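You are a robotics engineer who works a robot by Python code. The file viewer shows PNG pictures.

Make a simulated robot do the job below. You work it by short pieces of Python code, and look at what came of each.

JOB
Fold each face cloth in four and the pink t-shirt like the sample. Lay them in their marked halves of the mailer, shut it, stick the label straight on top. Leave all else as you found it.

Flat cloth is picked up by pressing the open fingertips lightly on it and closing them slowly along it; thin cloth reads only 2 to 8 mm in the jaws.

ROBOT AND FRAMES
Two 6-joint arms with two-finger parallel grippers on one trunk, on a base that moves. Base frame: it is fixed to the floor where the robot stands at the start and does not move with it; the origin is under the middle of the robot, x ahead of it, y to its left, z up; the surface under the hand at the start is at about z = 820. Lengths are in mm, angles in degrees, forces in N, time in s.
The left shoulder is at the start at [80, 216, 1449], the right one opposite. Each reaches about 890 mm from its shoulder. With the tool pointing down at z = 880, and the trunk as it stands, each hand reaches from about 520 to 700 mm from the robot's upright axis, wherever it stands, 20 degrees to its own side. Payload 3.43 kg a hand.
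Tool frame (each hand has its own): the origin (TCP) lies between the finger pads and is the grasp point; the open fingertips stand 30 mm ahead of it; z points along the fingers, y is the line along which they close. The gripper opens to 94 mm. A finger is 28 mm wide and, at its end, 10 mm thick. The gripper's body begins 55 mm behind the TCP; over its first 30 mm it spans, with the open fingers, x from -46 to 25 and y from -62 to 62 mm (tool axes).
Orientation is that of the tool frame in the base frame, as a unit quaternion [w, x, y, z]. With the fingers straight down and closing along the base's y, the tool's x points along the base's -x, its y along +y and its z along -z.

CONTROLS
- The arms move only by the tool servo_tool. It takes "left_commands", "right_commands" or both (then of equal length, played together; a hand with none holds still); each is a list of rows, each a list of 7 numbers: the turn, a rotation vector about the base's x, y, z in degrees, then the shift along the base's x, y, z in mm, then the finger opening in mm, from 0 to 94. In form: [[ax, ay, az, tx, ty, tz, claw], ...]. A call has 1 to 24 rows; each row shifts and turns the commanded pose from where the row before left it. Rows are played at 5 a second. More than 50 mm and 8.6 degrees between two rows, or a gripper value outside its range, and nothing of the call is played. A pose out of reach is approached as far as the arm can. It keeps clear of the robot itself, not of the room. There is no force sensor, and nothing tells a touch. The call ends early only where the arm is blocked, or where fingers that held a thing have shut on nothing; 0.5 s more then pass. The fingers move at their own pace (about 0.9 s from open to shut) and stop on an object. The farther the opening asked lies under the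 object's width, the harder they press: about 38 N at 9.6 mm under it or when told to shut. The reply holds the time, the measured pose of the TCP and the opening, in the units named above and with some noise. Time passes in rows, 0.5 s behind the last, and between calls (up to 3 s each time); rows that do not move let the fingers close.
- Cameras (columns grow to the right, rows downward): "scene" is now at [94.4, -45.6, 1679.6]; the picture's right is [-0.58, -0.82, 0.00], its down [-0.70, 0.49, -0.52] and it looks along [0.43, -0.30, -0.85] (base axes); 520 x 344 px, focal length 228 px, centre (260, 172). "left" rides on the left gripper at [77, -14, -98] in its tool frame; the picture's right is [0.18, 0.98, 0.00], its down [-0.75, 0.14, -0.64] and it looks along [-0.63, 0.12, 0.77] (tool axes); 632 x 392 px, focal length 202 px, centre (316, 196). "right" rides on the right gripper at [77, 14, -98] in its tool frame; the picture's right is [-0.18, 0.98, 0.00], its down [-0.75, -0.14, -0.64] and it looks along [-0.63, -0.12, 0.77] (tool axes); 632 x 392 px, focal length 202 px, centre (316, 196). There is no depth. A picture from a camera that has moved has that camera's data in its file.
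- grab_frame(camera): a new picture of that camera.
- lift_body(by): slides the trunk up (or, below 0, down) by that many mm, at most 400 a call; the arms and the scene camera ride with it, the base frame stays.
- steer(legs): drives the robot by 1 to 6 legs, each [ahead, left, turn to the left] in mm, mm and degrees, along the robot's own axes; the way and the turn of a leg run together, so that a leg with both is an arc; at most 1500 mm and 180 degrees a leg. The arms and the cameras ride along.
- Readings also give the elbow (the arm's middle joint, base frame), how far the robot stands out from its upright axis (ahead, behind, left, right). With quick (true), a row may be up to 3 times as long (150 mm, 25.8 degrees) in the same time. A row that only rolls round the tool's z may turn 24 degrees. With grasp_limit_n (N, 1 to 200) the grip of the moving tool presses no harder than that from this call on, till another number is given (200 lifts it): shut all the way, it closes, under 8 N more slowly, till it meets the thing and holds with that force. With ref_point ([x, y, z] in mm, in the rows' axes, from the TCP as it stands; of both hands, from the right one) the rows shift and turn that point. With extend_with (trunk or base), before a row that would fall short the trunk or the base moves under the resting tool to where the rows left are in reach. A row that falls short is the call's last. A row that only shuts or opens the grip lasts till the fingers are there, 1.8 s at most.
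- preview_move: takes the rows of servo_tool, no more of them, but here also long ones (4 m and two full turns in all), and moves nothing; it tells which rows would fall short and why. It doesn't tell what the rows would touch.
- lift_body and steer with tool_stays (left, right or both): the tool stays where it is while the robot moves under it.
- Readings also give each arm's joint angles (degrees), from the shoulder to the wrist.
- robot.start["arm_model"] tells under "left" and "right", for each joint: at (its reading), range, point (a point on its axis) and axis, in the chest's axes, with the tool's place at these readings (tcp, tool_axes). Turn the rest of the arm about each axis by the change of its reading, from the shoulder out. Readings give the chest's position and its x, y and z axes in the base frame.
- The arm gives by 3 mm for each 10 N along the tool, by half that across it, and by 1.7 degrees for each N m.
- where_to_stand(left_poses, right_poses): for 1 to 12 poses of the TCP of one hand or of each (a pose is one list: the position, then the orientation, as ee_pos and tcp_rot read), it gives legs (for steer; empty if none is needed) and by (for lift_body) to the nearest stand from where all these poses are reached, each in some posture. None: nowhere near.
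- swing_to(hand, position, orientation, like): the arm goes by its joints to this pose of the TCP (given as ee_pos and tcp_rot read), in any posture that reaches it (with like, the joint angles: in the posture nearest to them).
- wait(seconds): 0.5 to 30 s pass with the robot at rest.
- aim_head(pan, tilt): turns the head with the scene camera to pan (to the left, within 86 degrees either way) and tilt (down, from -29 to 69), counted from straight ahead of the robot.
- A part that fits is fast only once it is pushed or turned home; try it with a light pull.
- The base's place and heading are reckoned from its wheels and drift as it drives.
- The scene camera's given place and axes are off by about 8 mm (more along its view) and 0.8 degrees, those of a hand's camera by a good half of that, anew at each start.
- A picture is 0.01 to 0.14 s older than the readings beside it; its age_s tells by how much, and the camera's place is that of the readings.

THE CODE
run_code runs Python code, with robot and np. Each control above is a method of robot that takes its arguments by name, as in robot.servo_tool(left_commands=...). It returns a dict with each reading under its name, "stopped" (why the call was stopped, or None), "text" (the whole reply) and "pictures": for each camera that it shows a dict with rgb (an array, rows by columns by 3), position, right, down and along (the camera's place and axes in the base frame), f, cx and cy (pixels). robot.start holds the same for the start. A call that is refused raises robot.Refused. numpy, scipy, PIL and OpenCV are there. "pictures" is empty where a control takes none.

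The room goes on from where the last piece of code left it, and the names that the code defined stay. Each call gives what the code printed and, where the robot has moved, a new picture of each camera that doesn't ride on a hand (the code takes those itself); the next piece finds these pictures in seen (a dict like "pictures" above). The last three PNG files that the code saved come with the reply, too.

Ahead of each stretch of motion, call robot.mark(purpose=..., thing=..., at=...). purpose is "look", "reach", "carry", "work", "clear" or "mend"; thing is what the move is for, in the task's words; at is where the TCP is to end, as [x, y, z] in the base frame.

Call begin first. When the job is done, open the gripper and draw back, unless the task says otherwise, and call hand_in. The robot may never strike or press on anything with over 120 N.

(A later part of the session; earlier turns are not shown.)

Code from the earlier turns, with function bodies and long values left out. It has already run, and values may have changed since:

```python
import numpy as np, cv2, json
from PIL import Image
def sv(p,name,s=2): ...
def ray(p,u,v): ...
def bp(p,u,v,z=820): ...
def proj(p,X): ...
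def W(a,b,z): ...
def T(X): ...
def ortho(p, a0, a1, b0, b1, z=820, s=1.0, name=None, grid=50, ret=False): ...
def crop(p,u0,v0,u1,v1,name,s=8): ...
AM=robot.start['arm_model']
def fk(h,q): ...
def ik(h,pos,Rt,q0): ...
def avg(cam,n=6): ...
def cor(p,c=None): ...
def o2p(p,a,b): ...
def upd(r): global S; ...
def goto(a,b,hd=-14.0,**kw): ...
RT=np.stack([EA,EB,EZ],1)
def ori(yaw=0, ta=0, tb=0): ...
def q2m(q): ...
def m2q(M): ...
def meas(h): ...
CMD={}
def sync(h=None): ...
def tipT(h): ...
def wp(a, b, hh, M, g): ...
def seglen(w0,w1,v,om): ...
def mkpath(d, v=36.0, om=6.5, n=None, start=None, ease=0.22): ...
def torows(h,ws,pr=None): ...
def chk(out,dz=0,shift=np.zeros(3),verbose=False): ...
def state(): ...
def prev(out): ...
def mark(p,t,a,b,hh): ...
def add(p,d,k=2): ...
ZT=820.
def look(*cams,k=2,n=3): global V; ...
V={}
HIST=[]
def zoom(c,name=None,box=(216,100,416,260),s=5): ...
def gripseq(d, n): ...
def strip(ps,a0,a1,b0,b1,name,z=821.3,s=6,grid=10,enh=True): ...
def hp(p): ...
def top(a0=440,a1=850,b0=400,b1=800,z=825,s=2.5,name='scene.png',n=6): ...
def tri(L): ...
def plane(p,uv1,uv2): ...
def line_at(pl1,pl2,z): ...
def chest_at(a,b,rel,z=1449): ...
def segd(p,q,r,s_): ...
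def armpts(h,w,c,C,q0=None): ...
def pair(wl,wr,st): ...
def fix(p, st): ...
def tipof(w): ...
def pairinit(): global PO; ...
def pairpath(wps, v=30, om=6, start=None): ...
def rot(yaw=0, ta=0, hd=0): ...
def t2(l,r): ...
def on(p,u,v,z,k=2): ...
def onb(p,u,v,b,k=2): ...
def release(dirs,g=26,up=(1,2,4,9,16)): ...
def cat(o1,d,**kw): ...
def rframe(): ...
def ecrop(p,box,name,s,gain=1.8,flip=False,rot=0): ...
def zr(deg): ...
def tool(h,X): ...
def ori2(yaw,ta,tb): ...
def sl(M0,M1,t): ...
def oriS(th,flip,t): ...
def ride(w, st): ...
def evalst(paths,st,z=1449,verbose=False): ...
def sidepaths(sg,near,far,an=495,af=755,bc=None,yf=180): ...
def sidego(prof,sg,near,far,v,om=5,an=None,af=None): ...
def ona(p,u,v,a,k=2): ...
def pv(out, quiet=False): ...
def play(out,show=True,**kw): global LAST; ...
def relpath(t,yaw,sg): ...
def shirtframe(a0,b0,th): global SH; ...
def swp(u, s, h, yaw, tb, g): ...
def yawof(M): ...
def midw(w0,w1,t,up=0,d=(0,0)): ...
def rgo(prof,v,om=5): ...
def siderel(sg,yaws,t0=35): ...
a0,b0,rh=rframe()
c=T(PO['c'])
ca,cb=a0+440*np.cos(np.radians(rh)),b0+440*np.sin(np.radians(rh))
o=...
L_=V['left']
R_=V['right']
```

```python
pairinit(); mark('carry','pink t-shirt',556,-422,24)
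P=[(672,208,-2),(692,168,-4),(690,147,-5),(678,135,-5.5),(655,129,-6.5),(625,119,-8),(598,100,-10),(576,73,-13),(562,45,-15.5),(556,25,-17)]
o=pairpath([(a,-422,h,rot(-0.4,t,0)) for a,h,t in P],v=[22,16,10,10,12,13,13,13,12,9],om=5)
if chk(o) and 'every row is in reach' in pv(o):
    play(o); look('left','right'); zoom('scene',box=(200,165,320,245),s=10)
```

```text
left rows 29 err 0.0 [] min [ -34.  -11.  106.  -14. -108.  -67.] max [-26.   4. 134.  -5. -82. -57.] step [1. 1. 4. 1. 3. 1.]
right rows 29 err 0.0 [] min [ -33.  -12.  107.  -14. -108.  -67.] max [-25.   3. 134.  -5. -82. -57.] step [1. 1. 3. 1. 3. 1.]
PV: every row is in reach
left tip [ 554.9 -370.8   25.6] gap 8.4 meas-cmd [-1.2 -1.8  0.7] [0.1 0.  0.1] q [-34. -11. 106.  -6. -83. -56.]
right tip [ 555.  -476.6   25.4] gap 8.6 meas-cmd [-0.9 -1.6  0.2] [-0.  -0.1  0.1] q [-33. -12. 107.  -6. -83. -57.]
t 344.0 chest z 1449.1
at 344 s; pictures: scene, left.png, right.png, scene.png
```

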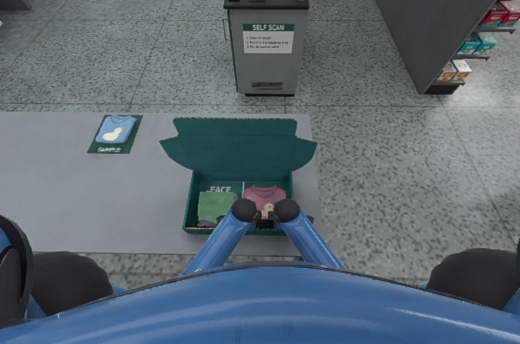

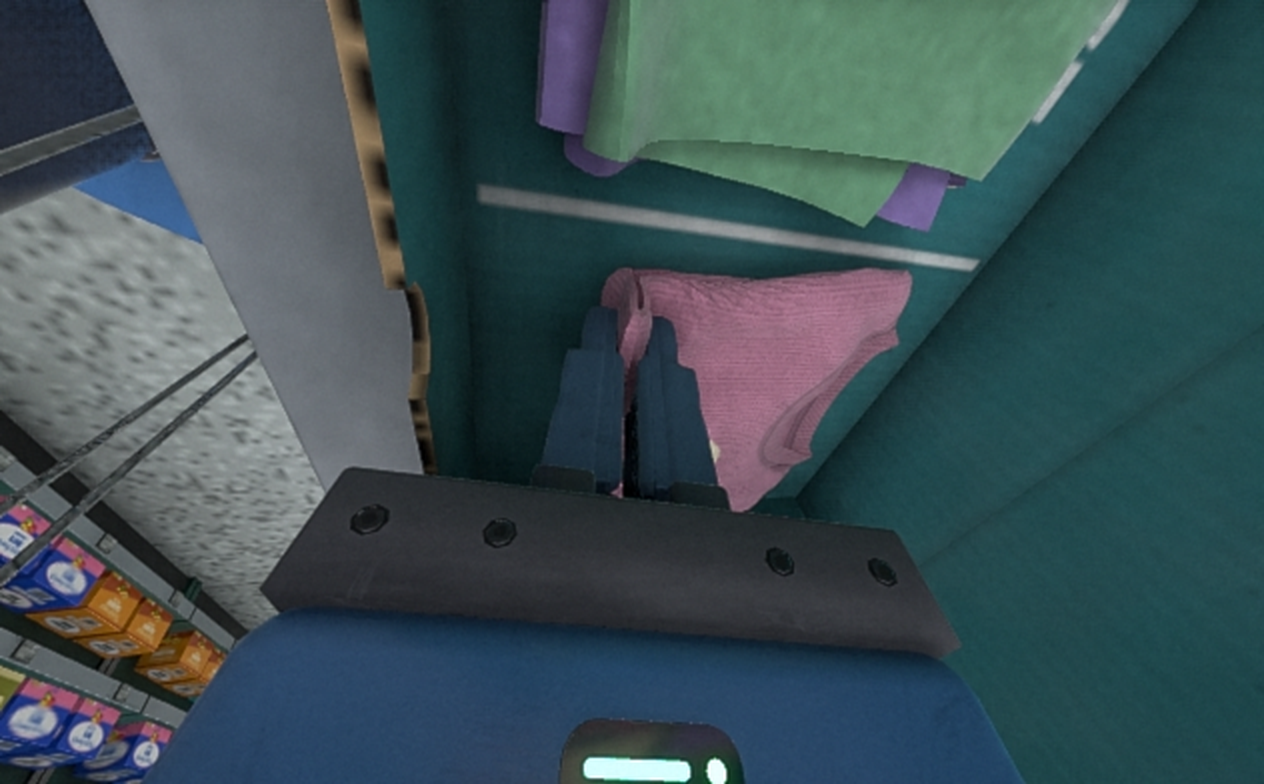

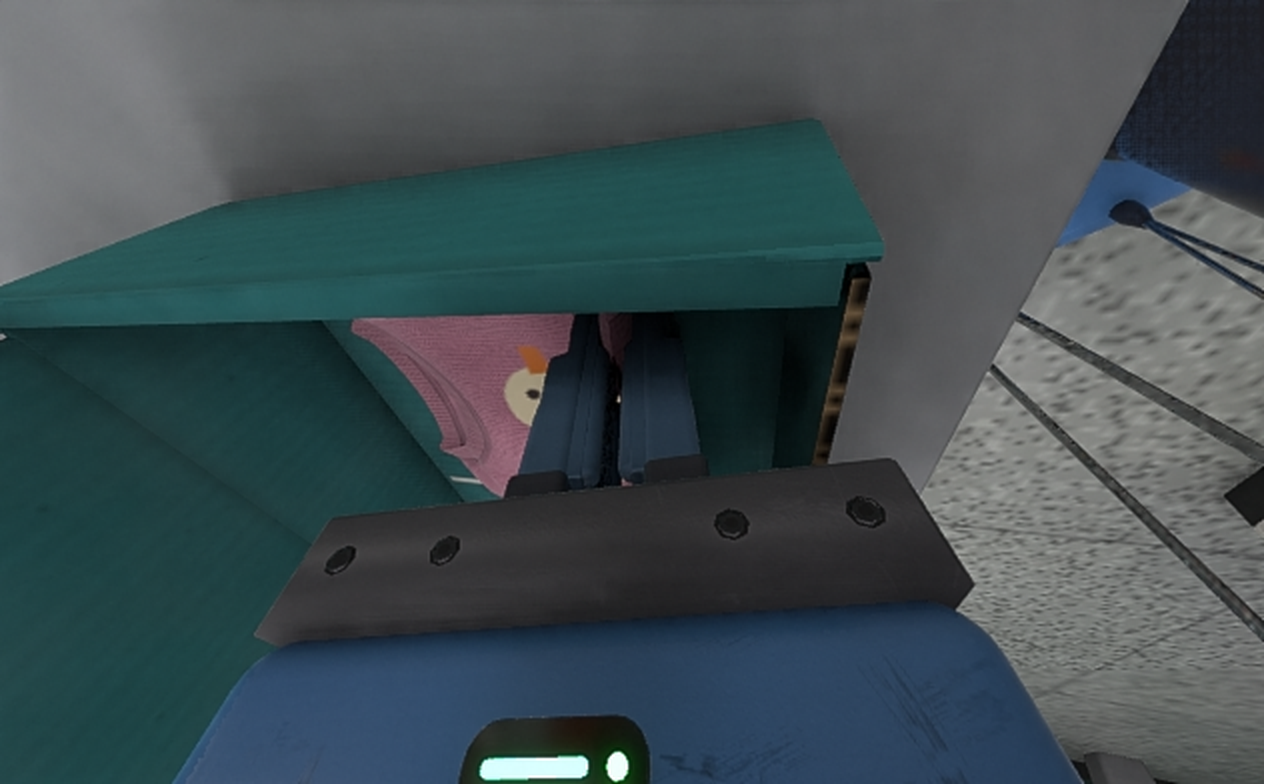

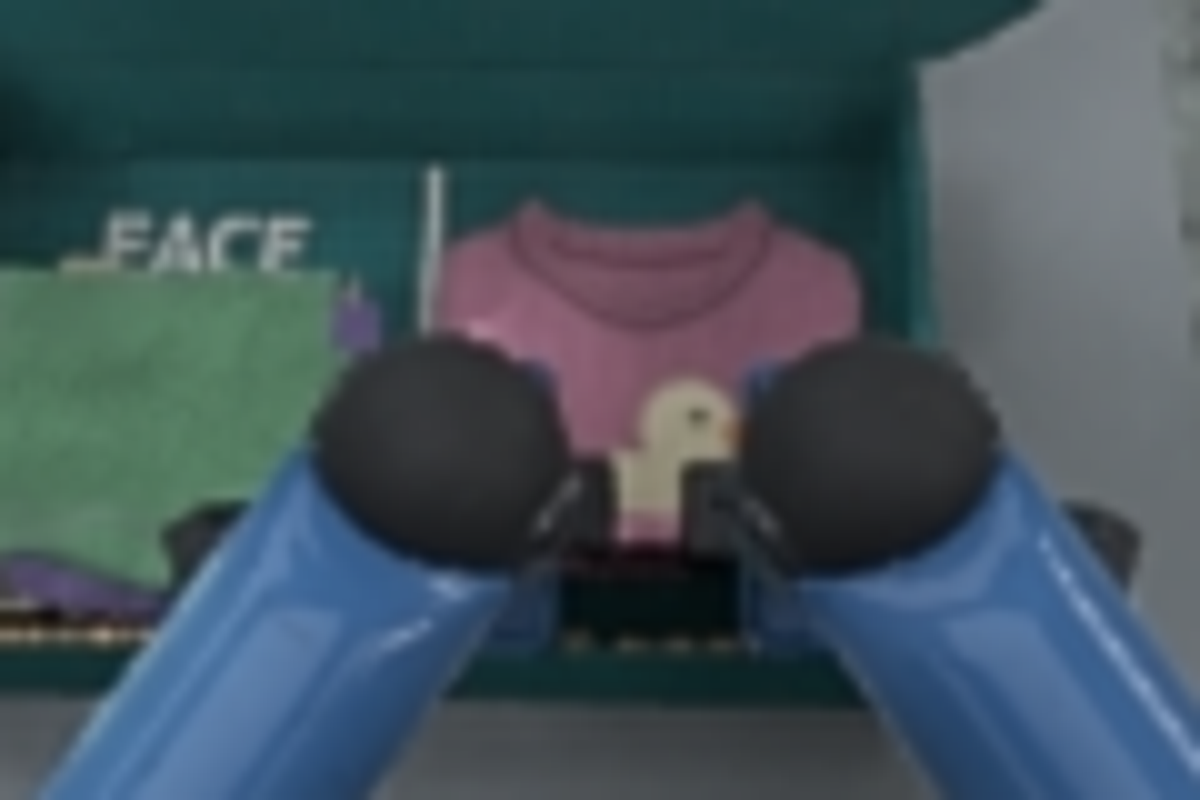

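```python
L_=V['left'];R_=V['right'];Sc=V['scene']
print('collar L',t2((898,335),(443,445)),'collar R',t2((810,457),(355,325)))
for z in (838,848): print(z,'shoulder L',on(L_,908,272,z),'edge',on(L_,760,279,z),'sc R',on(Sc,200+862/10,165+290/10,z,1),'sc L',on(Sc,200+440/10,165+270/10,z,1))
zoom('left',box=(280,110,470,200),s=7)
```

```text
collar L (array([ 707.8, -374.1,  823.7]), [[0.4, 0.2], [0.3, -0.2]]) collar R (array([ 705.8, -470.4,  825.9]), [[-0.5, -0.3], [-0.7, 0.3]])
838 shoulder L [ 668.7 -335.3  838. ] edge [ 603.7 -344.4  838. ] sc R [ 661.8 -512.5  838. ] sc L [ 670.1 -338.6  838. ]
848 shoulder L [ 656.4 -331.5  848. ] edge [ 596.6 -339.9  848. ] sc R [ 657.4 -511.4  848. ] sc L [ 665.6 -339.5  848. ]
at 344 s; pictures: left.png
```

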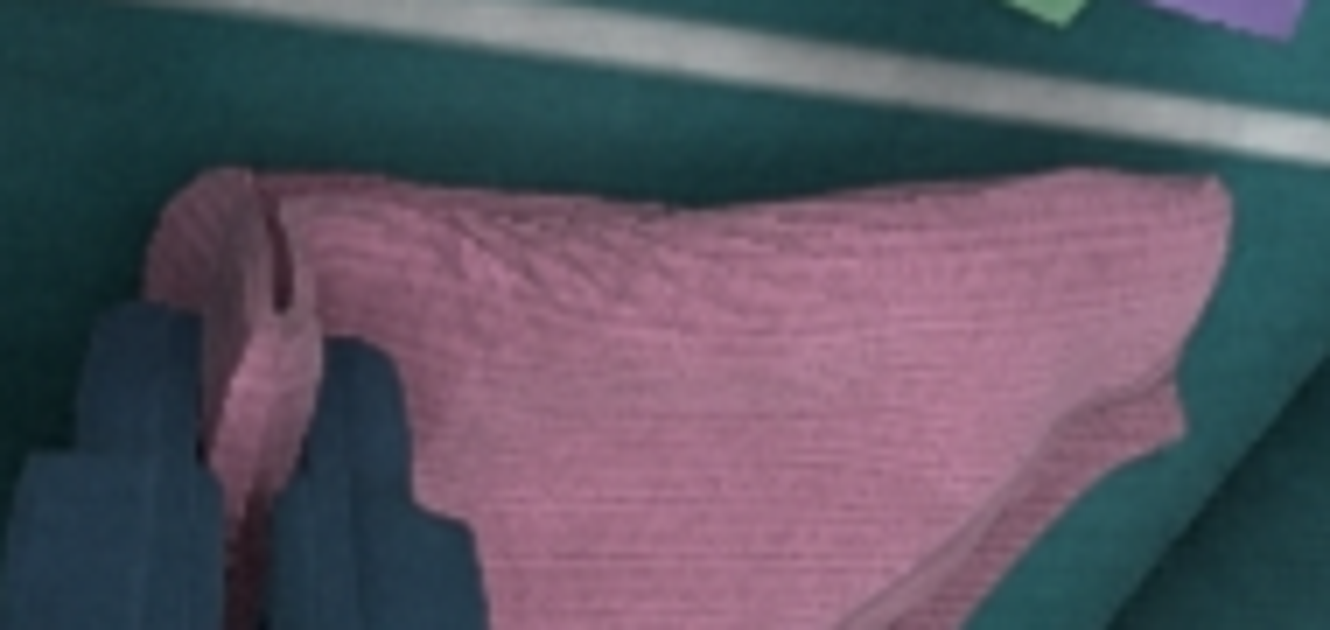

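```python
mark('clear','pink t-shirt',560,-423,150)
o=release(dict(left=(-0.8,-0.3),right=(-0.8,-0.3)),g=28)
o=cat(o,{h:[wp(*(T(tipof(CMD[h]))[:2]+[-4,-2]),80,RT@rot(0,1,0)@RT.T@CMD[h][1],34),wp(*(T(tipof(CMD[h]))[:2]+[0,-2]),150,RT@rot(0,3,0)@RT.T@CMD[h][1],36)] for h in CMD},v=25)
if chk(o) and 'every row is in reach' in pv(o):
    play(o); look('left','right'); zoom('scene',box=(200,165,320,245),s=10)
```

```text
left rows 11 err 0.0 [] min [ -35.  -12.  106.   -7. -102.  -58.] max [-34. -10. 127.  -5. -83. -56.] step [0. 1. 4. 0. 3. 1.]
right rows 11 err 0.0 [] min [ -34.  -13.  107.   -7. -102.  -58.] max [-33. -11. 127.  -5. -83. -56.] step [0. 1. 4. 0. 3. 0.]
PV: every row is in reach
left tip [ 555.  -372.4  150.3] gap 36.7 meas-cmd [-0.9 -1.3  0.4] [-0.2  0.3  0.1] q [ -36.  -10.  127.   -7. -103.  -58.]
right tip [ 555.6 -478.2  150.2] gap 36.7 meas-cmd [-0.5 -1.2  0.2] [ 0.1 -0.2 -0.2] q [ -34.  -11.  128.   -7. -102.  -58.]
t 347.4 chest z 1449.1
at 347 s; pictures: scene, left.png, right.png, scene.png
```

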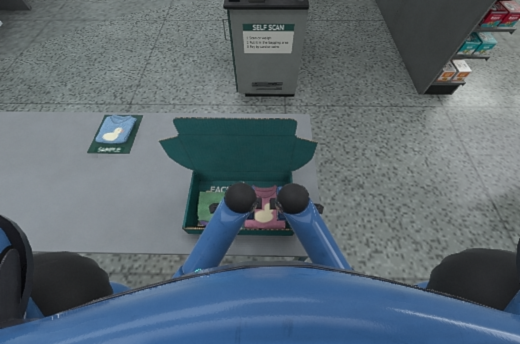

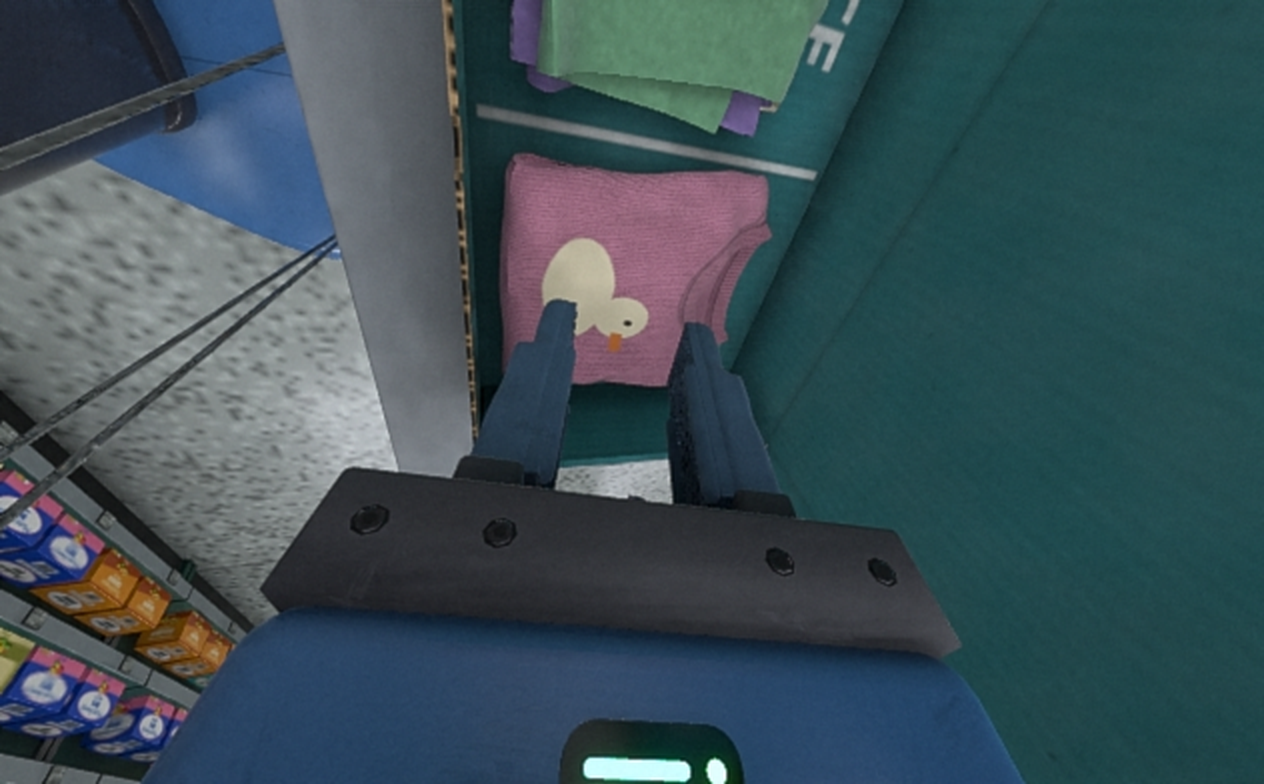

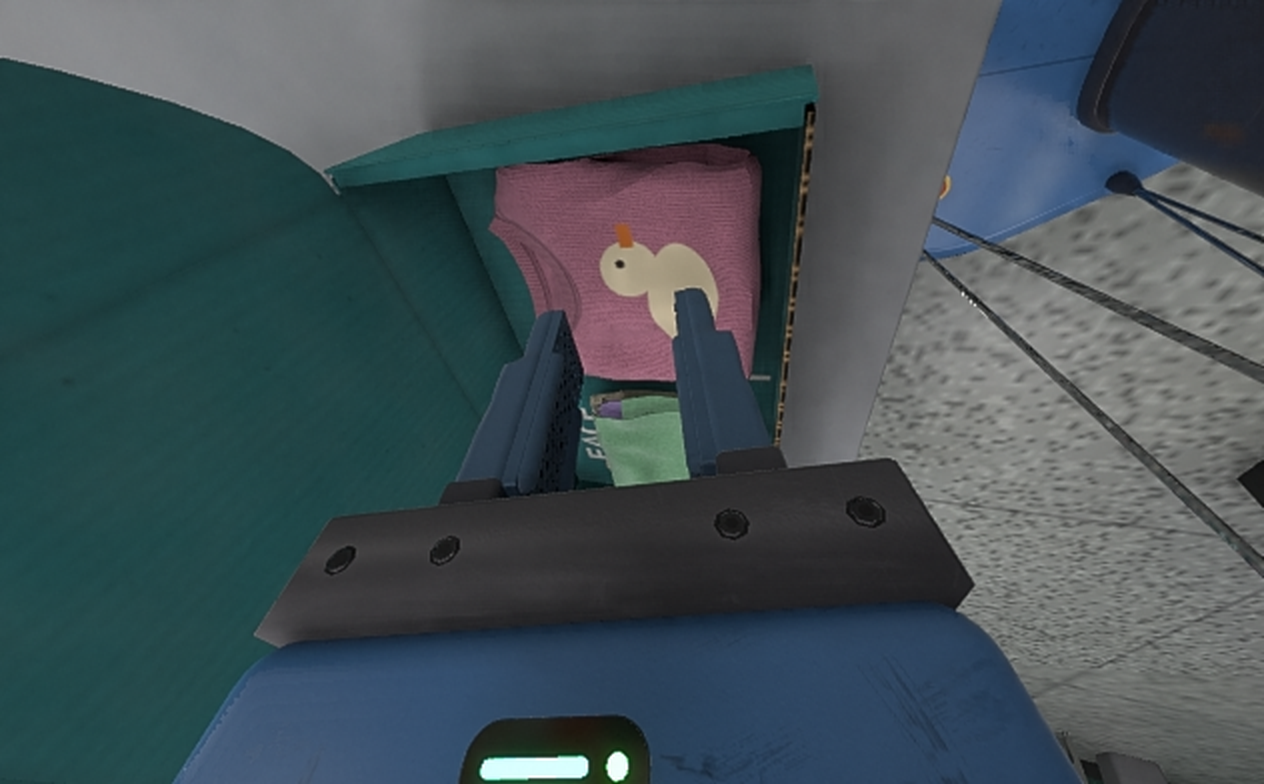

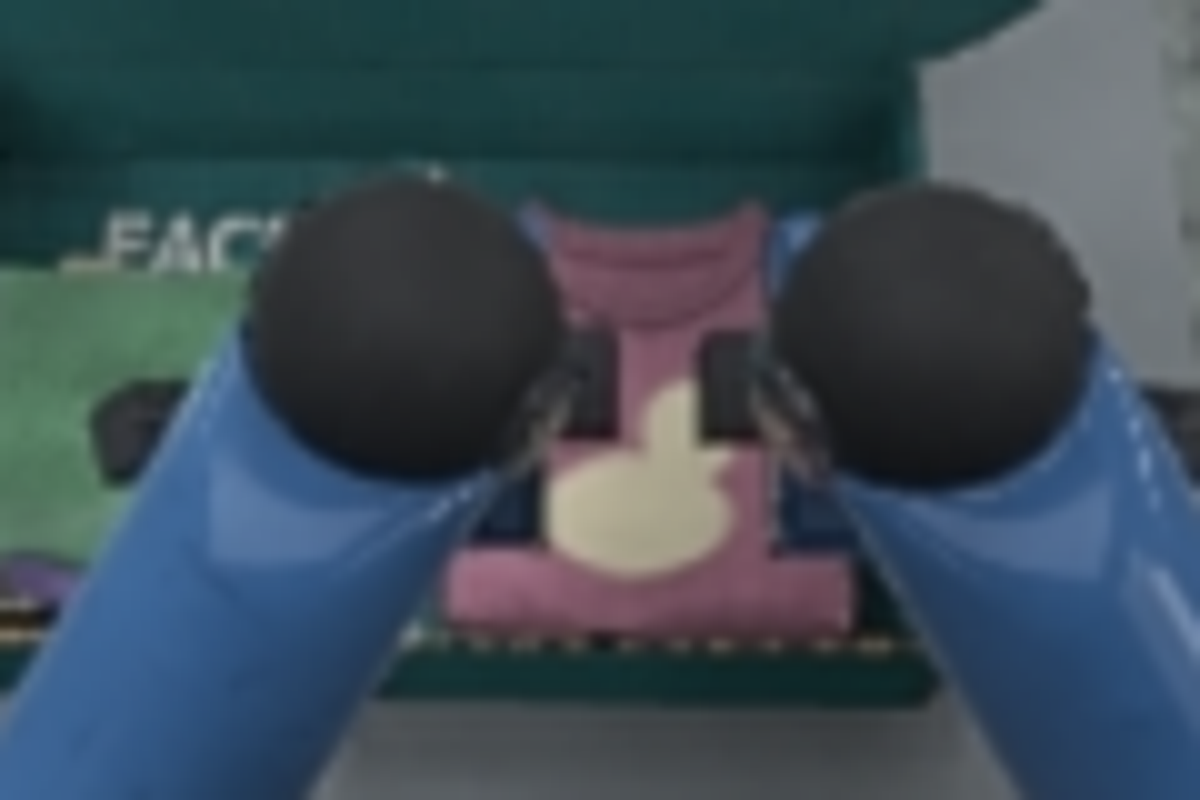

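```python
L_=V['left'];R_=V['right'];Sc=V['scene']
print('duck eye',t2((627,323),(620,264)),'collar',t2((770,236),(540,318)))
print('front mid',t2((502,270),(758,290)),'FL',t2((517,156),(750,372)))
ortho(cor(L_),470,760,-560,-290,z=842,s=3.5,name='left.png'); ortho(cor(R_),470,760,-560,-290,z=842,s=3.5,name='right.png')
zoom('right',name='corner.png',box=(140,15,430,110),s=5)
```

```text
duck eye (array([ 602.9, -444.5,  845. ]), [[0.3, 0.1], [0.4, -0.1]]) collar (array([ 708.9, -380.5,  813.7]), [[-3.0, -0.9], [-2.5, 0.9]])
front mid (array([ 515.6, -415.3,  832.4]), [[0.2, 0.0], [0.2, -0.0]]) FL (array([ 521.7, -347.3,  836.7]), [[-1.8, -0.3], [-1.2, -0.0]])
at 347 s; pictures: left.png, right.png, corner.png
```

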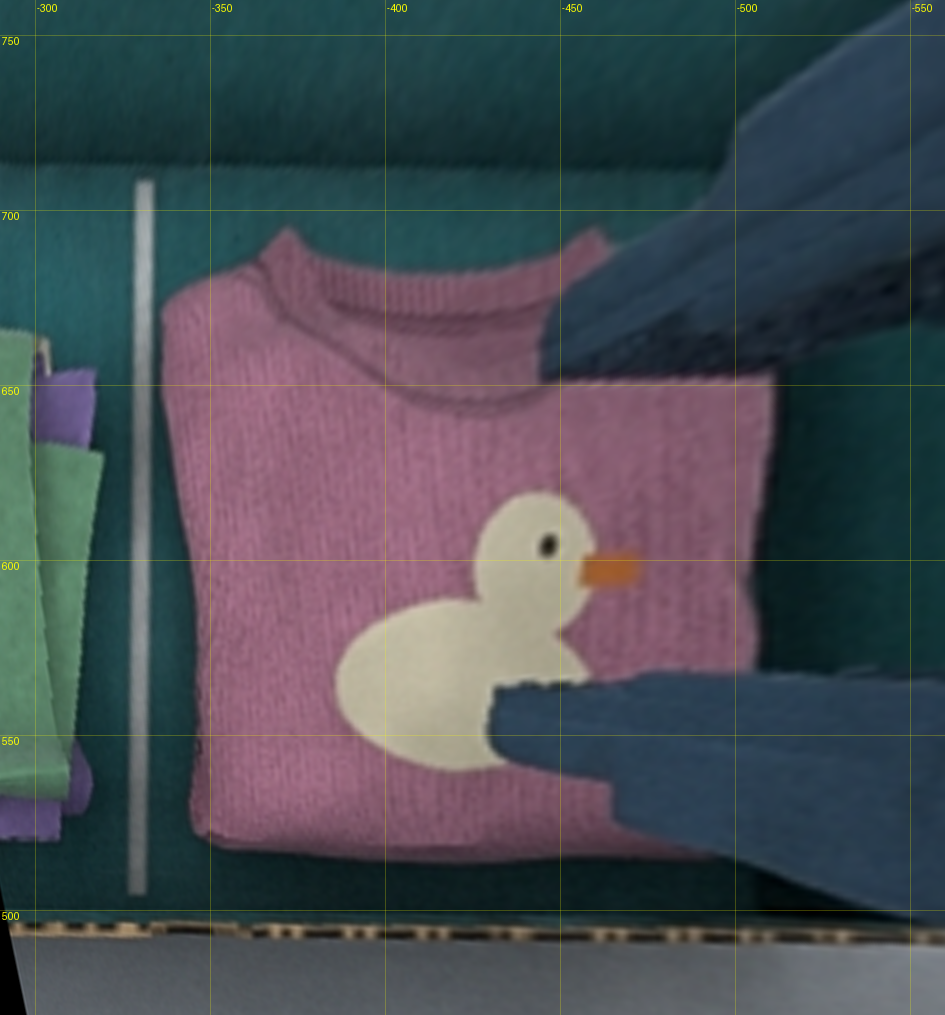

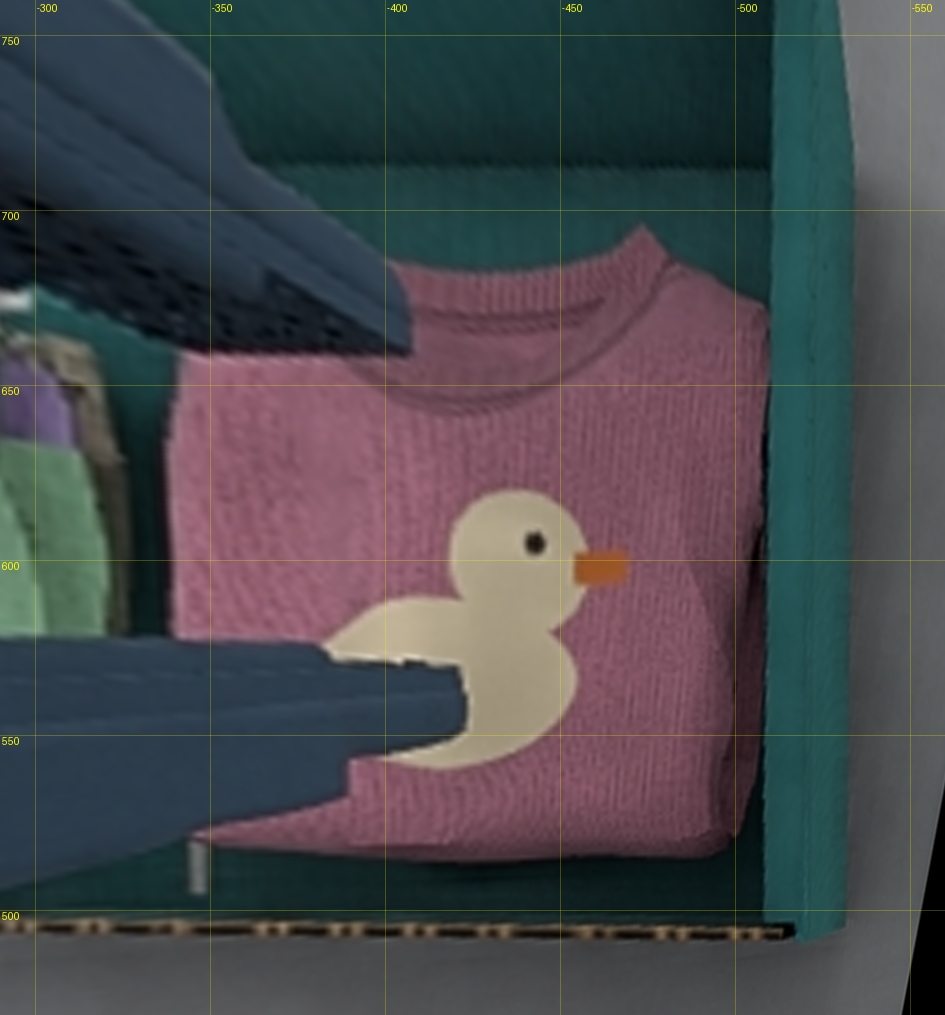

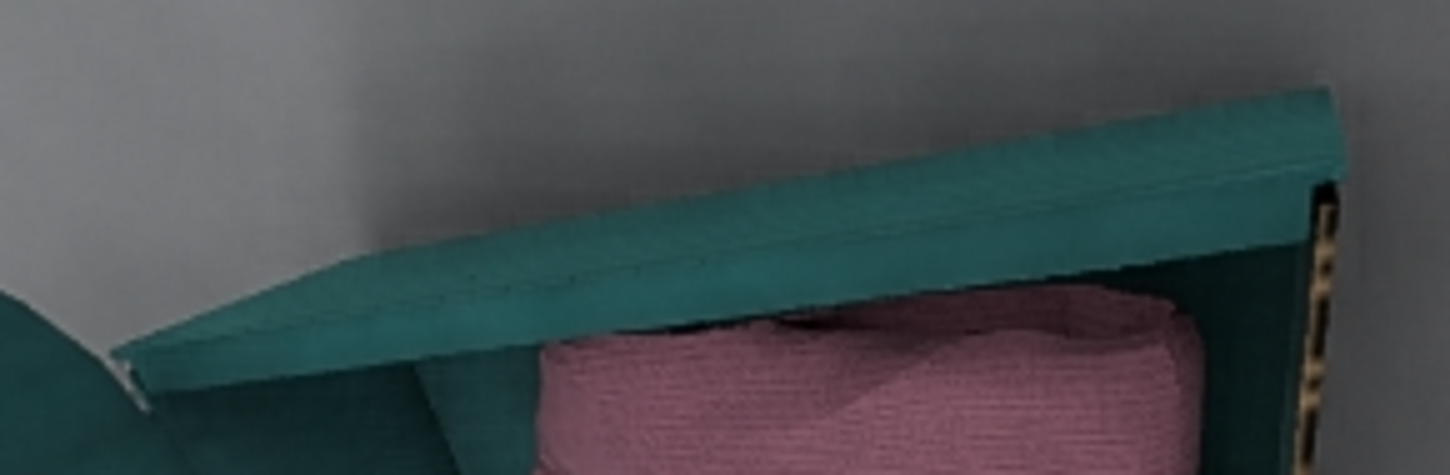

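```python
for i in range(len(HIST)-16,len(HIST)): print(i,HIST[i]['cam'],T(HIST[i]['position']).round())
V['scene']=avg('scene',12); HIST.append(V['scene']); Sc=V['scene']; crop(Sc,150,108,330,245,'scene.png',8)
def vertview(p,a,b0,b1,h0,h1,s,name,slope=0):
    q=cor(p); bb,hh=np.meshgrid(np.arange(b1,b0,-1/s),np.arange(h1,h0,-1/s))
    X=np.stack([a+slope*(hh-83),bb,hh+ZT],-1)@RT.T; uv=proj(q,X).astype(np.float32)
    im=cv2.remap(p['rgb'],uv[...,0]-.5,uv[...,1]-.5,cv2.INTER_CUBIC); im=np.clip(im*1.6,0,255).astype(np.uint8).copy()
    for b in range(int(np.ceil(b0/50)*50),int(b1),50): x=int((b1-b)*s); cv2.line(im,(x,0),(x,im.shape[0]),(255,255,0),1); cv2.putText(im,str(b),(x+2,12),0,.4,(255,255,0))
    for h in range(int(np.ceil(h0/50)*50),int(h1),50): y=int((h1-h)*s); cv2.line(im,(0,y),(im.shape[1],y),(255,255,0),1); cv2.putText(im,str(h),(2,y-2),0,.4,(255,255,0))
    Image.fromarray(im).save(name)
import cv2
from PIL import Image
vertview(Sc,731,-640,-30,50,420,2.4,'lid.png',slope=0.03)
```

```text
205 left [611. 369. 951.]
206 right [613. 101. 951.]
207 scene [ 325.  -10. 1678.]
208 left [ 453.  252. 1192.]
209 right [ 613.   36. 1192.]
210 scene [ 295. -420. 1678.]
211 left [ 552. -287. 1192.]
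212 right [ 554. -556. 1192.]
213 left [ 512. -290.  964.]
214 right [ 513. -558.  965.]
215 scene [ 295. -422. 1678.]
216 left [ 512. -290.  964.]
217 left [ 506. -291. 1087.]
218 right [ 506. -559. 1087.]
219 scene [ 294. -422. 1678.]
220 right [ 506. -559. 1087.]
at 347 s; pictures: scene.png, lid.png
```

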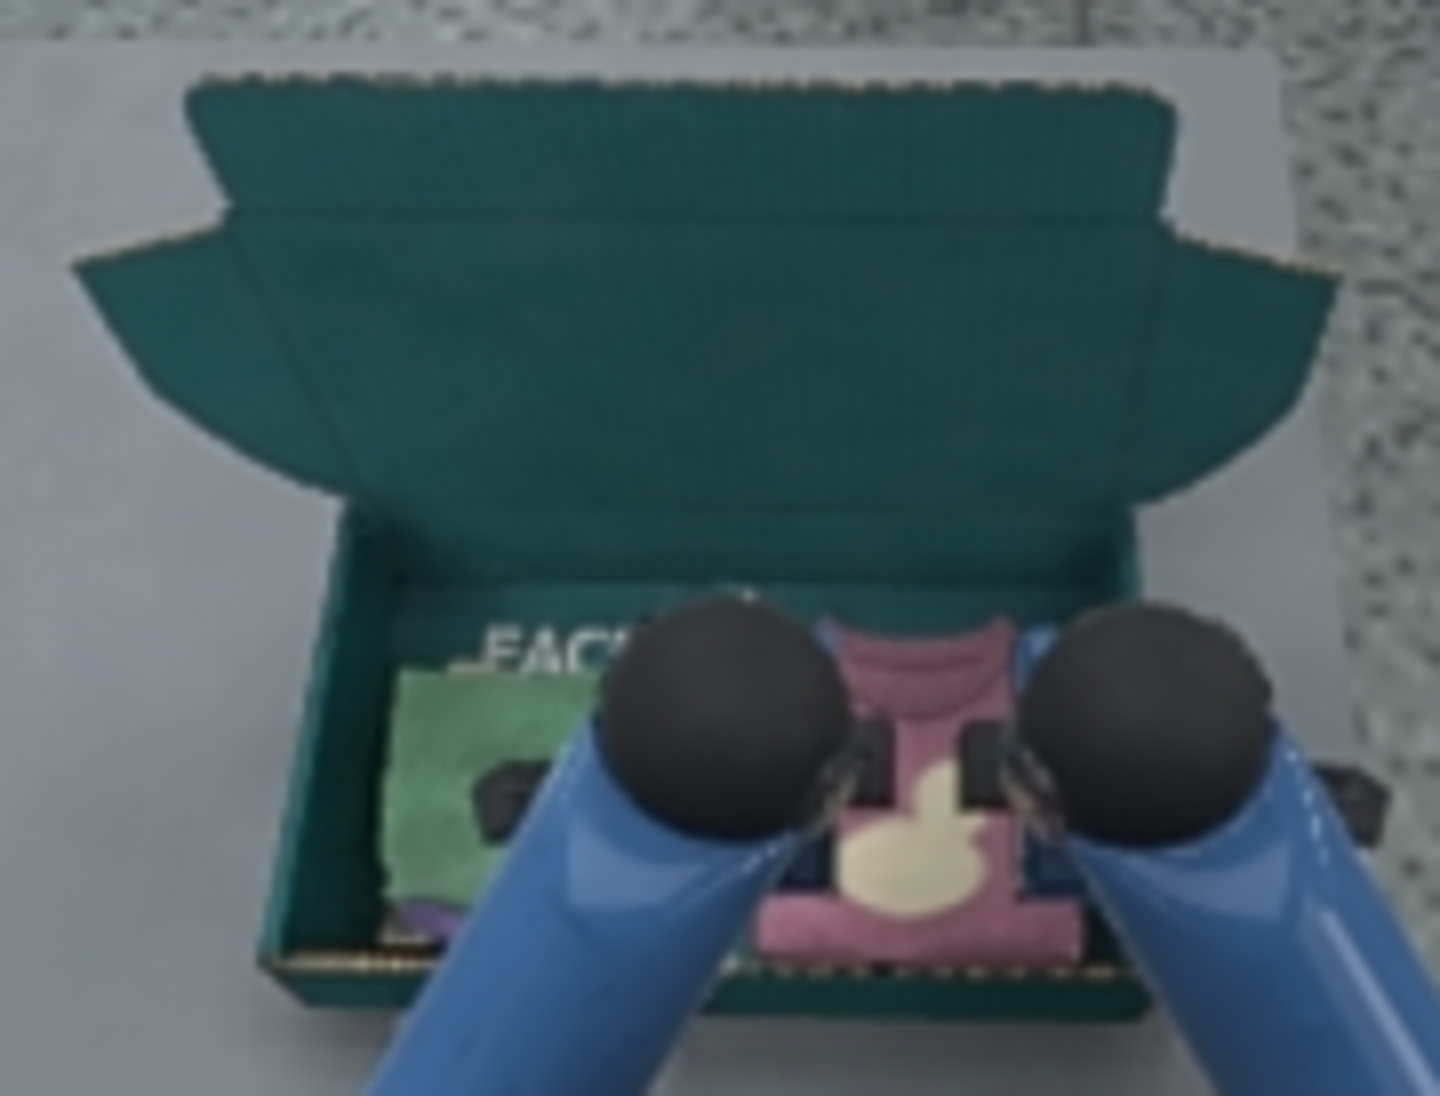

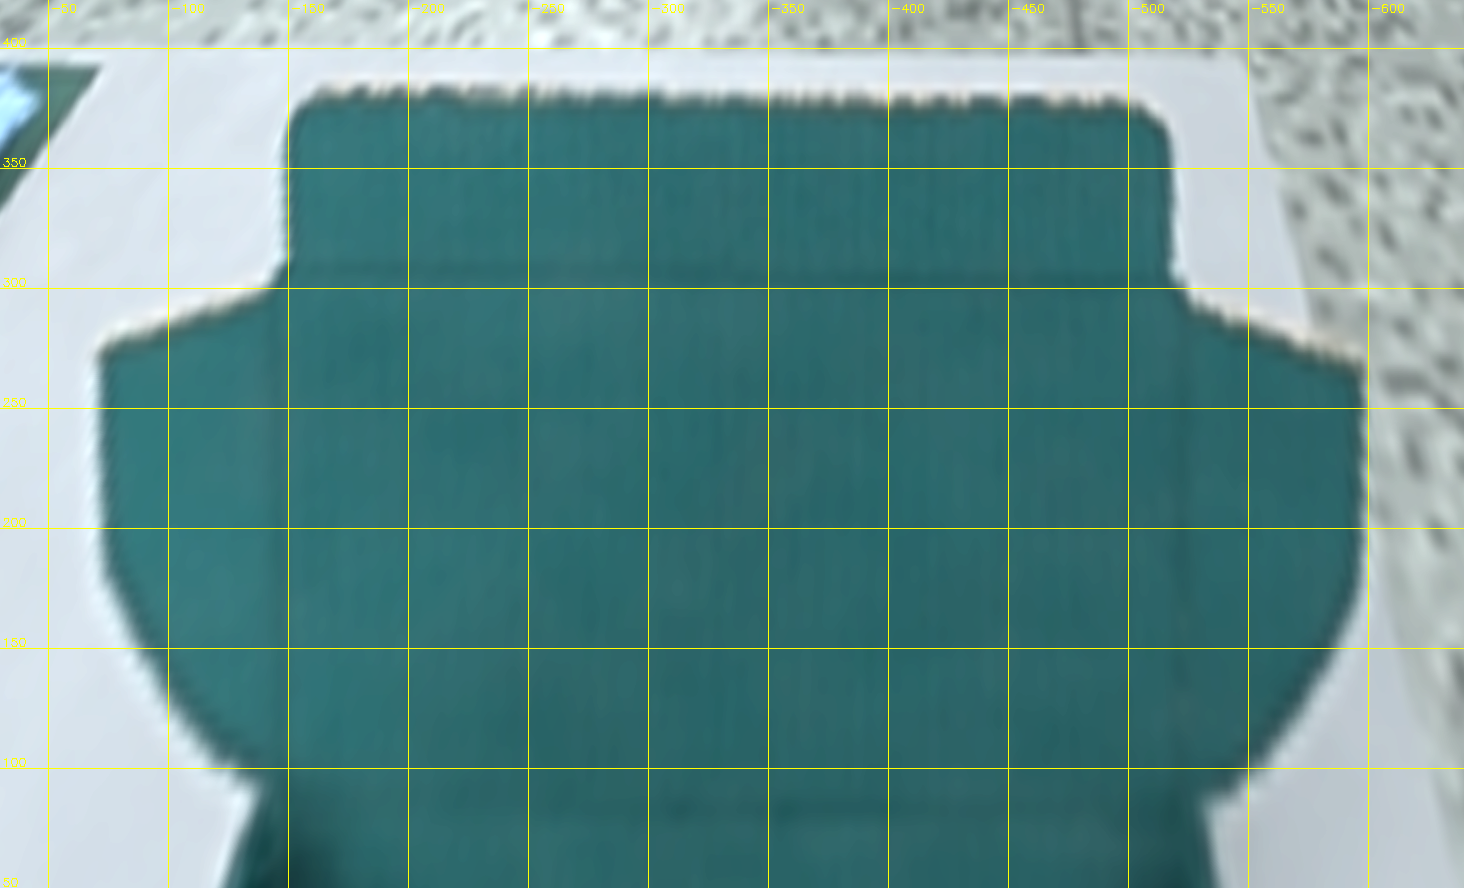

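```python
Rc=HIST[212]
print('notch R',tri([(Rc,290/2,259/2),(Sc,150+1160/8,108+216/8)]))
print('hinge R',tri([(Rc,622/2,80/2),(HIST[218],330/2,175/2),(Sc,150+1137/8,108+507/8)]))
print('FR outer top',tri([(HIST[218],817/2,102/2),(HIST[214],883/2,257/2)]),'inner',tri([(HIST[218],803/2,126/2),(HIST[214],839/2,303/2)]))
print('front wall top L',on(Sc,150+265/8,108+962/8,904,1),'notch',tri([(HIST[213],408/2,287/2),(HIST[211],188/2,98/2)]))
print('FL wall line',on(HIST[217],447,0,903),on(HIST[217],476,440,903),on(HIST[218],810,115,903),on(HIST[218],780,440,903))
print('tool length',np.round(np.array(AM['left']['tcp'])-np.array(AM['left']['point'][5]),1),[np.round(np.linalg.norm(np.array(AM['left']['point'][j])-np.array(AM['left']['point'][i]))) for i,j in ((1,3),(3,5))])
```

```text
notch R (array([ 730.2, -516. , 1135.3]), [[-0.5, -0.3], [-0.1, 0.0]])
hinge R (array([ 727.9, -530.8,  907.1]), [[-0.5, -1.4], [-1.6, -0.3], [-0.6, 0.4]])
FR outer top (array([ 495. , -527.7,  904.9]), [[0.2, -0.1], [-0.4, 0.3]]) inner (array([ 499.1, -521. ,  904.8]), [[-0.2, 0.1], [0.6, -0.2]])
front wall top L [ 499.4 -135.7  904. ] notch (array([ 485.6, -355.5,  842.8]), [[1.1, 0.1], [-0.8, -0.1]])
FL wall line [ 498.4 -291.4  903. ] [ 496.7 -497.8  903. ] [ 496.9 -523.7  903. ] [ 496.9 -347.7  903. ]
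tool length [   0.1   -0.1 -205. ] [np.float64(364.0), np.float64(320.0)]
at 347 s; pictures: none, as the robot has not moved
```

```python
print('wing crease R',ona(Rc,298,237,730),ona(Rc,450,172,730))
BOX=dict(a=730.,b=-333.,h=84.,yaw=-0.4,w=186.5)
def lidframe(al):
    Z=zr(BOX['yaw']); A=np.radians(al)
    r=Z@np.array([-np.cos(A),0,np.sin(A)]); n=Z@np.array([-np.sin(A),0,-np.cos(A)]); y=Z@np.array([0,1.,0])
    return np.array([BOX['a'],BOX['b'],BOX['h']]),r,n,y
def wingwp(sg,al,th,g,i=45,d0=50,r0=145,back=0,off=0):
    O,r,n,y=lidframe(al); t=np.radians(th); I=np.radians(i)
    d=sg*y*np.cos(t)+n*np.sin(t); m=-sg*y*np.sin(t)+n*np.cos(t)
    z=-np.cos(I)*r-np.sin(I)*d; x=np.cos(I)*d-np.sin(I)*r
    P=O+sg*BOX['w']*y+r0*r+d0*d-back*z+off*m
    return wp(*P,RT@np.stack([x,np.cross(z,x),z],1),g)
for i in (30,45):
  for a in (60,130,190):
    for z in (1300,1400,1500):
        seq=[(90,t) for t in range(0,126,12)]+[(90,110),(90,97)]+[(al,97) for al in range(80,34,-9)]
        P={'left':[wingwp(1,al,t,0,i) for al,t in seq],'right':[wingwp(-1,al,t,0,i) for al,t in seq]}
        em,dm,s=evalst({h:P[h][:13] for h in P},(a,-333,0),z=z); em2,dm2,s2=evalst({h:P[h][12:] for h in P},(a,-333,0),z=z)
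        print(i,z,s.split('| r')[0],'||',s2.split('| r')[0][14:])
```

```text
wing crease R [ 730.  -520.7  308.7] [ 730.  -520.3  239.2]
30 1300 (60, -333, 0) err 36.3 dmin 204 | l [-14, 30, 62, -23, -115, -86][14, 55, 116, 38, -115, 29]  || err 5.6 dmin 332 | l [-13, -22, 115, -47, -115, 8][-7, 31, 135, -7, -22, 52] 
30 1400 (60, -333, 0) err 0.0 dmin 205 | l [-14, 20, 60, -21, -113, -92][14, 48, 110, 33, -101, 34]  || err 0.0 dmin 332 | l [-13, -21, 103, -99, -101, 10][-7, 21, 123, -7, -16, 107] 
30 1500 (60, -333, 0) err 0.0 dmin 205 | l [-14, 13, 45, -20, -99, -101][14, 47, 101, 30, -84, 40]  || err 0.0 dmin 332 | l [-13, -17, 78, -141, -85, 12][-7, 14, 109, -7, -15, 152] 
30 1300 (130, -333, 0) err 70.9 dmin 204 | l [-17, 19, 92, -27, -115, -78][17, 37, 131, 45, -115, 28]  ||  err 25.1 dmin 332 | l [-19, -34, 129, -66, -115, 8][-8, 20, 146, -9, -24, 72] 
30 1400 (130, -333, 0) err 30.2 dmin 205 | l [-17, 11, 84, -23, -115, -88][16, 34, 124, 36, -106, 34]  ||  err 0.0 dmin 332 | l [-19, -31, 109, -106, -106, 10][-8, 12, 134, -7, -22, 115] 
30 1500 (130, -333, 0) err 0.0 dmin 205 | l [-17, 3, 72, -21, -110, -96][15, 32, 114, 31, -87, 41]  ||  err 0.0 dmin 332 | l [-19, -27, 85, -135, -88, 13][-8, 3, 119, -7, -20, 147] 
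30 1300 (190, -333, 0) err 89.9 dmin 208 | l [-21, 10, 109, -30, -115, -74][20, 26, 143, 49, -115, 28]  ||  err 36.4 dmin 290 | l [-30, -44, 132, -83, -115, 9][-10, 10, 147, -10, -34, 90] 
30 1400 (190, -333, 0) err 50.9 dmin 205 | l [-20, 3, 101, -24, -115, -85][18, 22, 135, 39, -108, 35]  ||  err 0.0 dmin 332 | l [-30, -40, 112, -106, -109, 11][-9, 4, 142, -8, -30, 118] 
30 1500 (190, -333, 0) err 2.7 dmin 205 | l [-20, -6, 88, -22, -115, -94][17, 22, 124, 33, -88, 42]  ||  err 0.0 dmin 332 | l [-30, -35, 88, -124, -89, 14][-9, -6, 127, -8, -27, 141] 
45 1300 (60, -333, 0) err 19.0 dmin 157 | l [-19, 21, 58, -33, -115, -85][18, 54, 124, 52, -100, 29]  || err 0.0 dmin 320 | l [-14, -21, 110, -121, -101, 9][-8, 22, 134, -11, -20, 125] 
45 1400 (60, -333, 0) err 0.0 dmin 157 | l [-19, 11, 49, -32, -110, -96][18, 50, 117, 47, -83, 38]  || err 0.0 dmin 320 | l [-14, -19, 88, -146, -83, 12][-8, 11, 121, -10, -20, 153] 
45 1500 (60, -333, 0) err 187.6 dmin 102 | l [-24, 58, 2, -55, -89, -115][20, 63, 12, 55, -56, 89]  || err 0.0 dmin 320 | l [-14, -15, 57, -157, -66, 15][-8, 5, 107, -11, -18, 168] 
45 1300 (130, -333, 0) err 50.2 dmin 157 | l [-22, 13, 87, -36, -115, -75][22, 38, 137, 59, -106, 27]  ||  err 0.0 dmin 320 | l [-20, -32, 117, -121, -106, 8][-10, 14, 144, -12, -25, 126] 
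45 1400 (130, -333, 0) err 17.3 dmin 157 | l [-22, 1, 76, -34, -115, -88][21, 35, 130, 50, -85, 38]  ||  err 0.0 dmin 320 | l [-20, -29, 95, -140, -86, 13][-10, 1, 132, -12, -24, 148] 
45 1500 (130, -333, 0) err 0.0 dmin 157 | l [-22, -6, 61, -34, -108, -101][21, 35, 117, 46, -66, 48]  ||  err 0.0 dmin 320 | l [-20, -25, 65, -150, -68, 17][-10, -6, 117, -13, -23, 163] 
45 1300 (190, -333, 0) err 68.1 dmin 157 | l [-26, 7, 103, -40, -115, -70][25, 27, 147, 64, -110, 27]  ||  err 27.0 dmin 286 | l [-32, -42, 120, -117, -110, 9][-12, 7, 147, -14, -36, 123] 
45 1400 (190, -333, 0) err 38.8 dmin 157 | l [-26, -9, 93, -36, -115, -84][24, 24, 139, 54, -86, 40]  ||  err 0.0 dmin 320 | l [-32, -38, 98, -130, -87, 14][-12, -8, 140, -13, -32, 141] 
45 1500 (190, -333, 0) err 0.0 dmin 157 | l [-26, -16, 78, -36, -114, -97][24, 24, 126, 47, -65, 51]  ||  err 0.0 dmin 320 | l [-32, -33, 69, -138, -67, 19][-12, -15, 125, -14, -27, 156]
at 347 s; pictures: none, as the robot has not moved
```

```python
II=40
seq=[(90,t) for t in range(0,126,12)]+[(90,110),(90,97)]+[(al,97) for al in range(80,34,-9)]
P={'left':[wingwp(1,90,0,0,II,back=80)]+[wingwp(1,al,t,0,II) for al,t in seq],'right':[wingwp(-1,90,0,0,II,back=80)]+[wingwp(-1,al,t,0,II) for al,t in seq]}
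for a in (60,80,100): print(evalst(P,(a,-333,0),z=1449)[2])
```

```text
(60, -333, 0) err 0.0 dmin 172 | l [-17, -18, 46, -147, -112, -100][21, 54, 115, 41, -19, 155] | r [-17, -18, 48, -143, -113, -98][21, 53, 116, 41, -21, 153]
(80, -333, 0) err 4.9 dmin 172 | l [-18, -21, 55, -145, -115, -97][21, 50, 118, 42, -20, 154] | r [-18, -21, 57, -142, -115, -96][22, 48, 119, 42, -22, 151]
(100, -333, 0) err 17.8 dmin 172 | l [-19, -24, 62, -143, -115, -95][22, 45, 121, 43, -21, 153] | r [-19, -24, 65, -140, -115, -94][22, 44, 122, 44, -23, 150]
at 347 s; pictures: none, as the robot has not moved
```

```python
mark('reach','mailer wings',730,-42,230)
goto(68,-333,-14.4); sync()
def pre(sg): return wingwp(sg,90,0,44,II,d0=104,r0=148)
def via(sg):
    w=wingwp(sg,90,25,42,II*0.8,d0=125,r0=135); return (w[0]+RT@np.array([-70,0,0]),w[1],w[2])
o=mkpath({'left':[via(1),pre(1)],'right':[via(-1),pre(-1)]},v=[42,26],om=7)
for w in o['left']: print((T(tipof(w))-[0,0,ZT]).round(),end=' ')
if chk(o) and 'every row is in reach' in pv(o):
    play(o); look('scene','left','right')
```

```text
robot [  65.1 -331.5    0. ] -14.6
[ 442. -266.  156.] [ 459. -225.  165.] [ 478. -183.  175.] [ 498. -145.  184.] [ 517. -111.  192.] [537. -83. 200.] [556. -60. 207.] [576. -43. 212.] [597. -34. 217.] [617. -33. 220.] [638. -33. 223.] [659. -34. 226.] [680. -35. 229.] [702. -37. 231.] [722. -40. 232.] [732. -43. 232.] left rows 16 err 2.4 [6, 7] min [ -30.  -10.   41.   -5. -115. -105.] max [  26.   52.  130.   39. -102.  -61.] step [12.  6. 13.  7.  3.  7.]
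right rows 16 err 1.5 [6, 7] min [ -28.  -11.   40.   -4. -115. -105.] max [  25.   52.  130.   39. -102.  -62.] step [12.  7. 13.  6.  3.  7.]
at 350 s; pictures: scene
```

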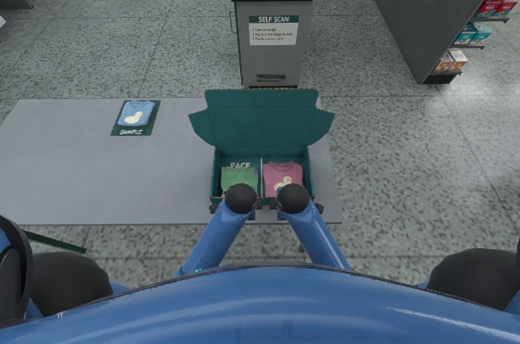

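```python
V['scene']=avg('scene',12); HIST.append(V['scene']); Sc=V['scene']; crop(Sc,180,80,345,220,'scene.png',8)
vertview(Sc,730,-640,-30,50,420,2.4,'lid.png',slope=0.0)
look('left','right')
def via(sg):
    w=wingwp(sg,90,35,42,II*0.85,d0=125,r0=120); return (w[0]+RT@np.array([-55,sg*8,0]),w[1],w[2])
o=mkpath({'left':[via(1),pre(1)],'right':[via(-1),pre(-1)]},v=[42,26],om=7)
for w in o['left']: print((T(tipof(w))-[0,0,ZT]).round(),end=' ')
chk(o); r=pv(o)
```

```text
[ 442. -266.  154.] [ 460. -224.  161.] [ 480. -182.  167.] [ 500. -143.  174.] [ 519. -109.  180.] [539. -81. 186.] [559. -58. 192.] [579. -43. 197.] [599. -36. 202.] [620. -36. 208.] [640. -36. 213.] [661. -36. 217.] [682. -37. 222.] [703. -39. 226.] [722. -41. 230.] [732. -43. 232.] left rows 16 err 0.0 [] min [ -30.  -11.   41.   -5. -110. -105.] max [  27.   52.  129.   40. -102.  -61.] step [12.  7. 13.  7.  2.  7.]
right rows 16 err 0.0 [] min [ -28.  -12.   40.   -4. -110. -105.] max [  26.   52.  130.   40. -102.  -61.] step [12.  7. 13.  7.  2.  7.]
PV: every row is in reach
at 350 s; pictures: scene, lid.png, left.png, right.png
```

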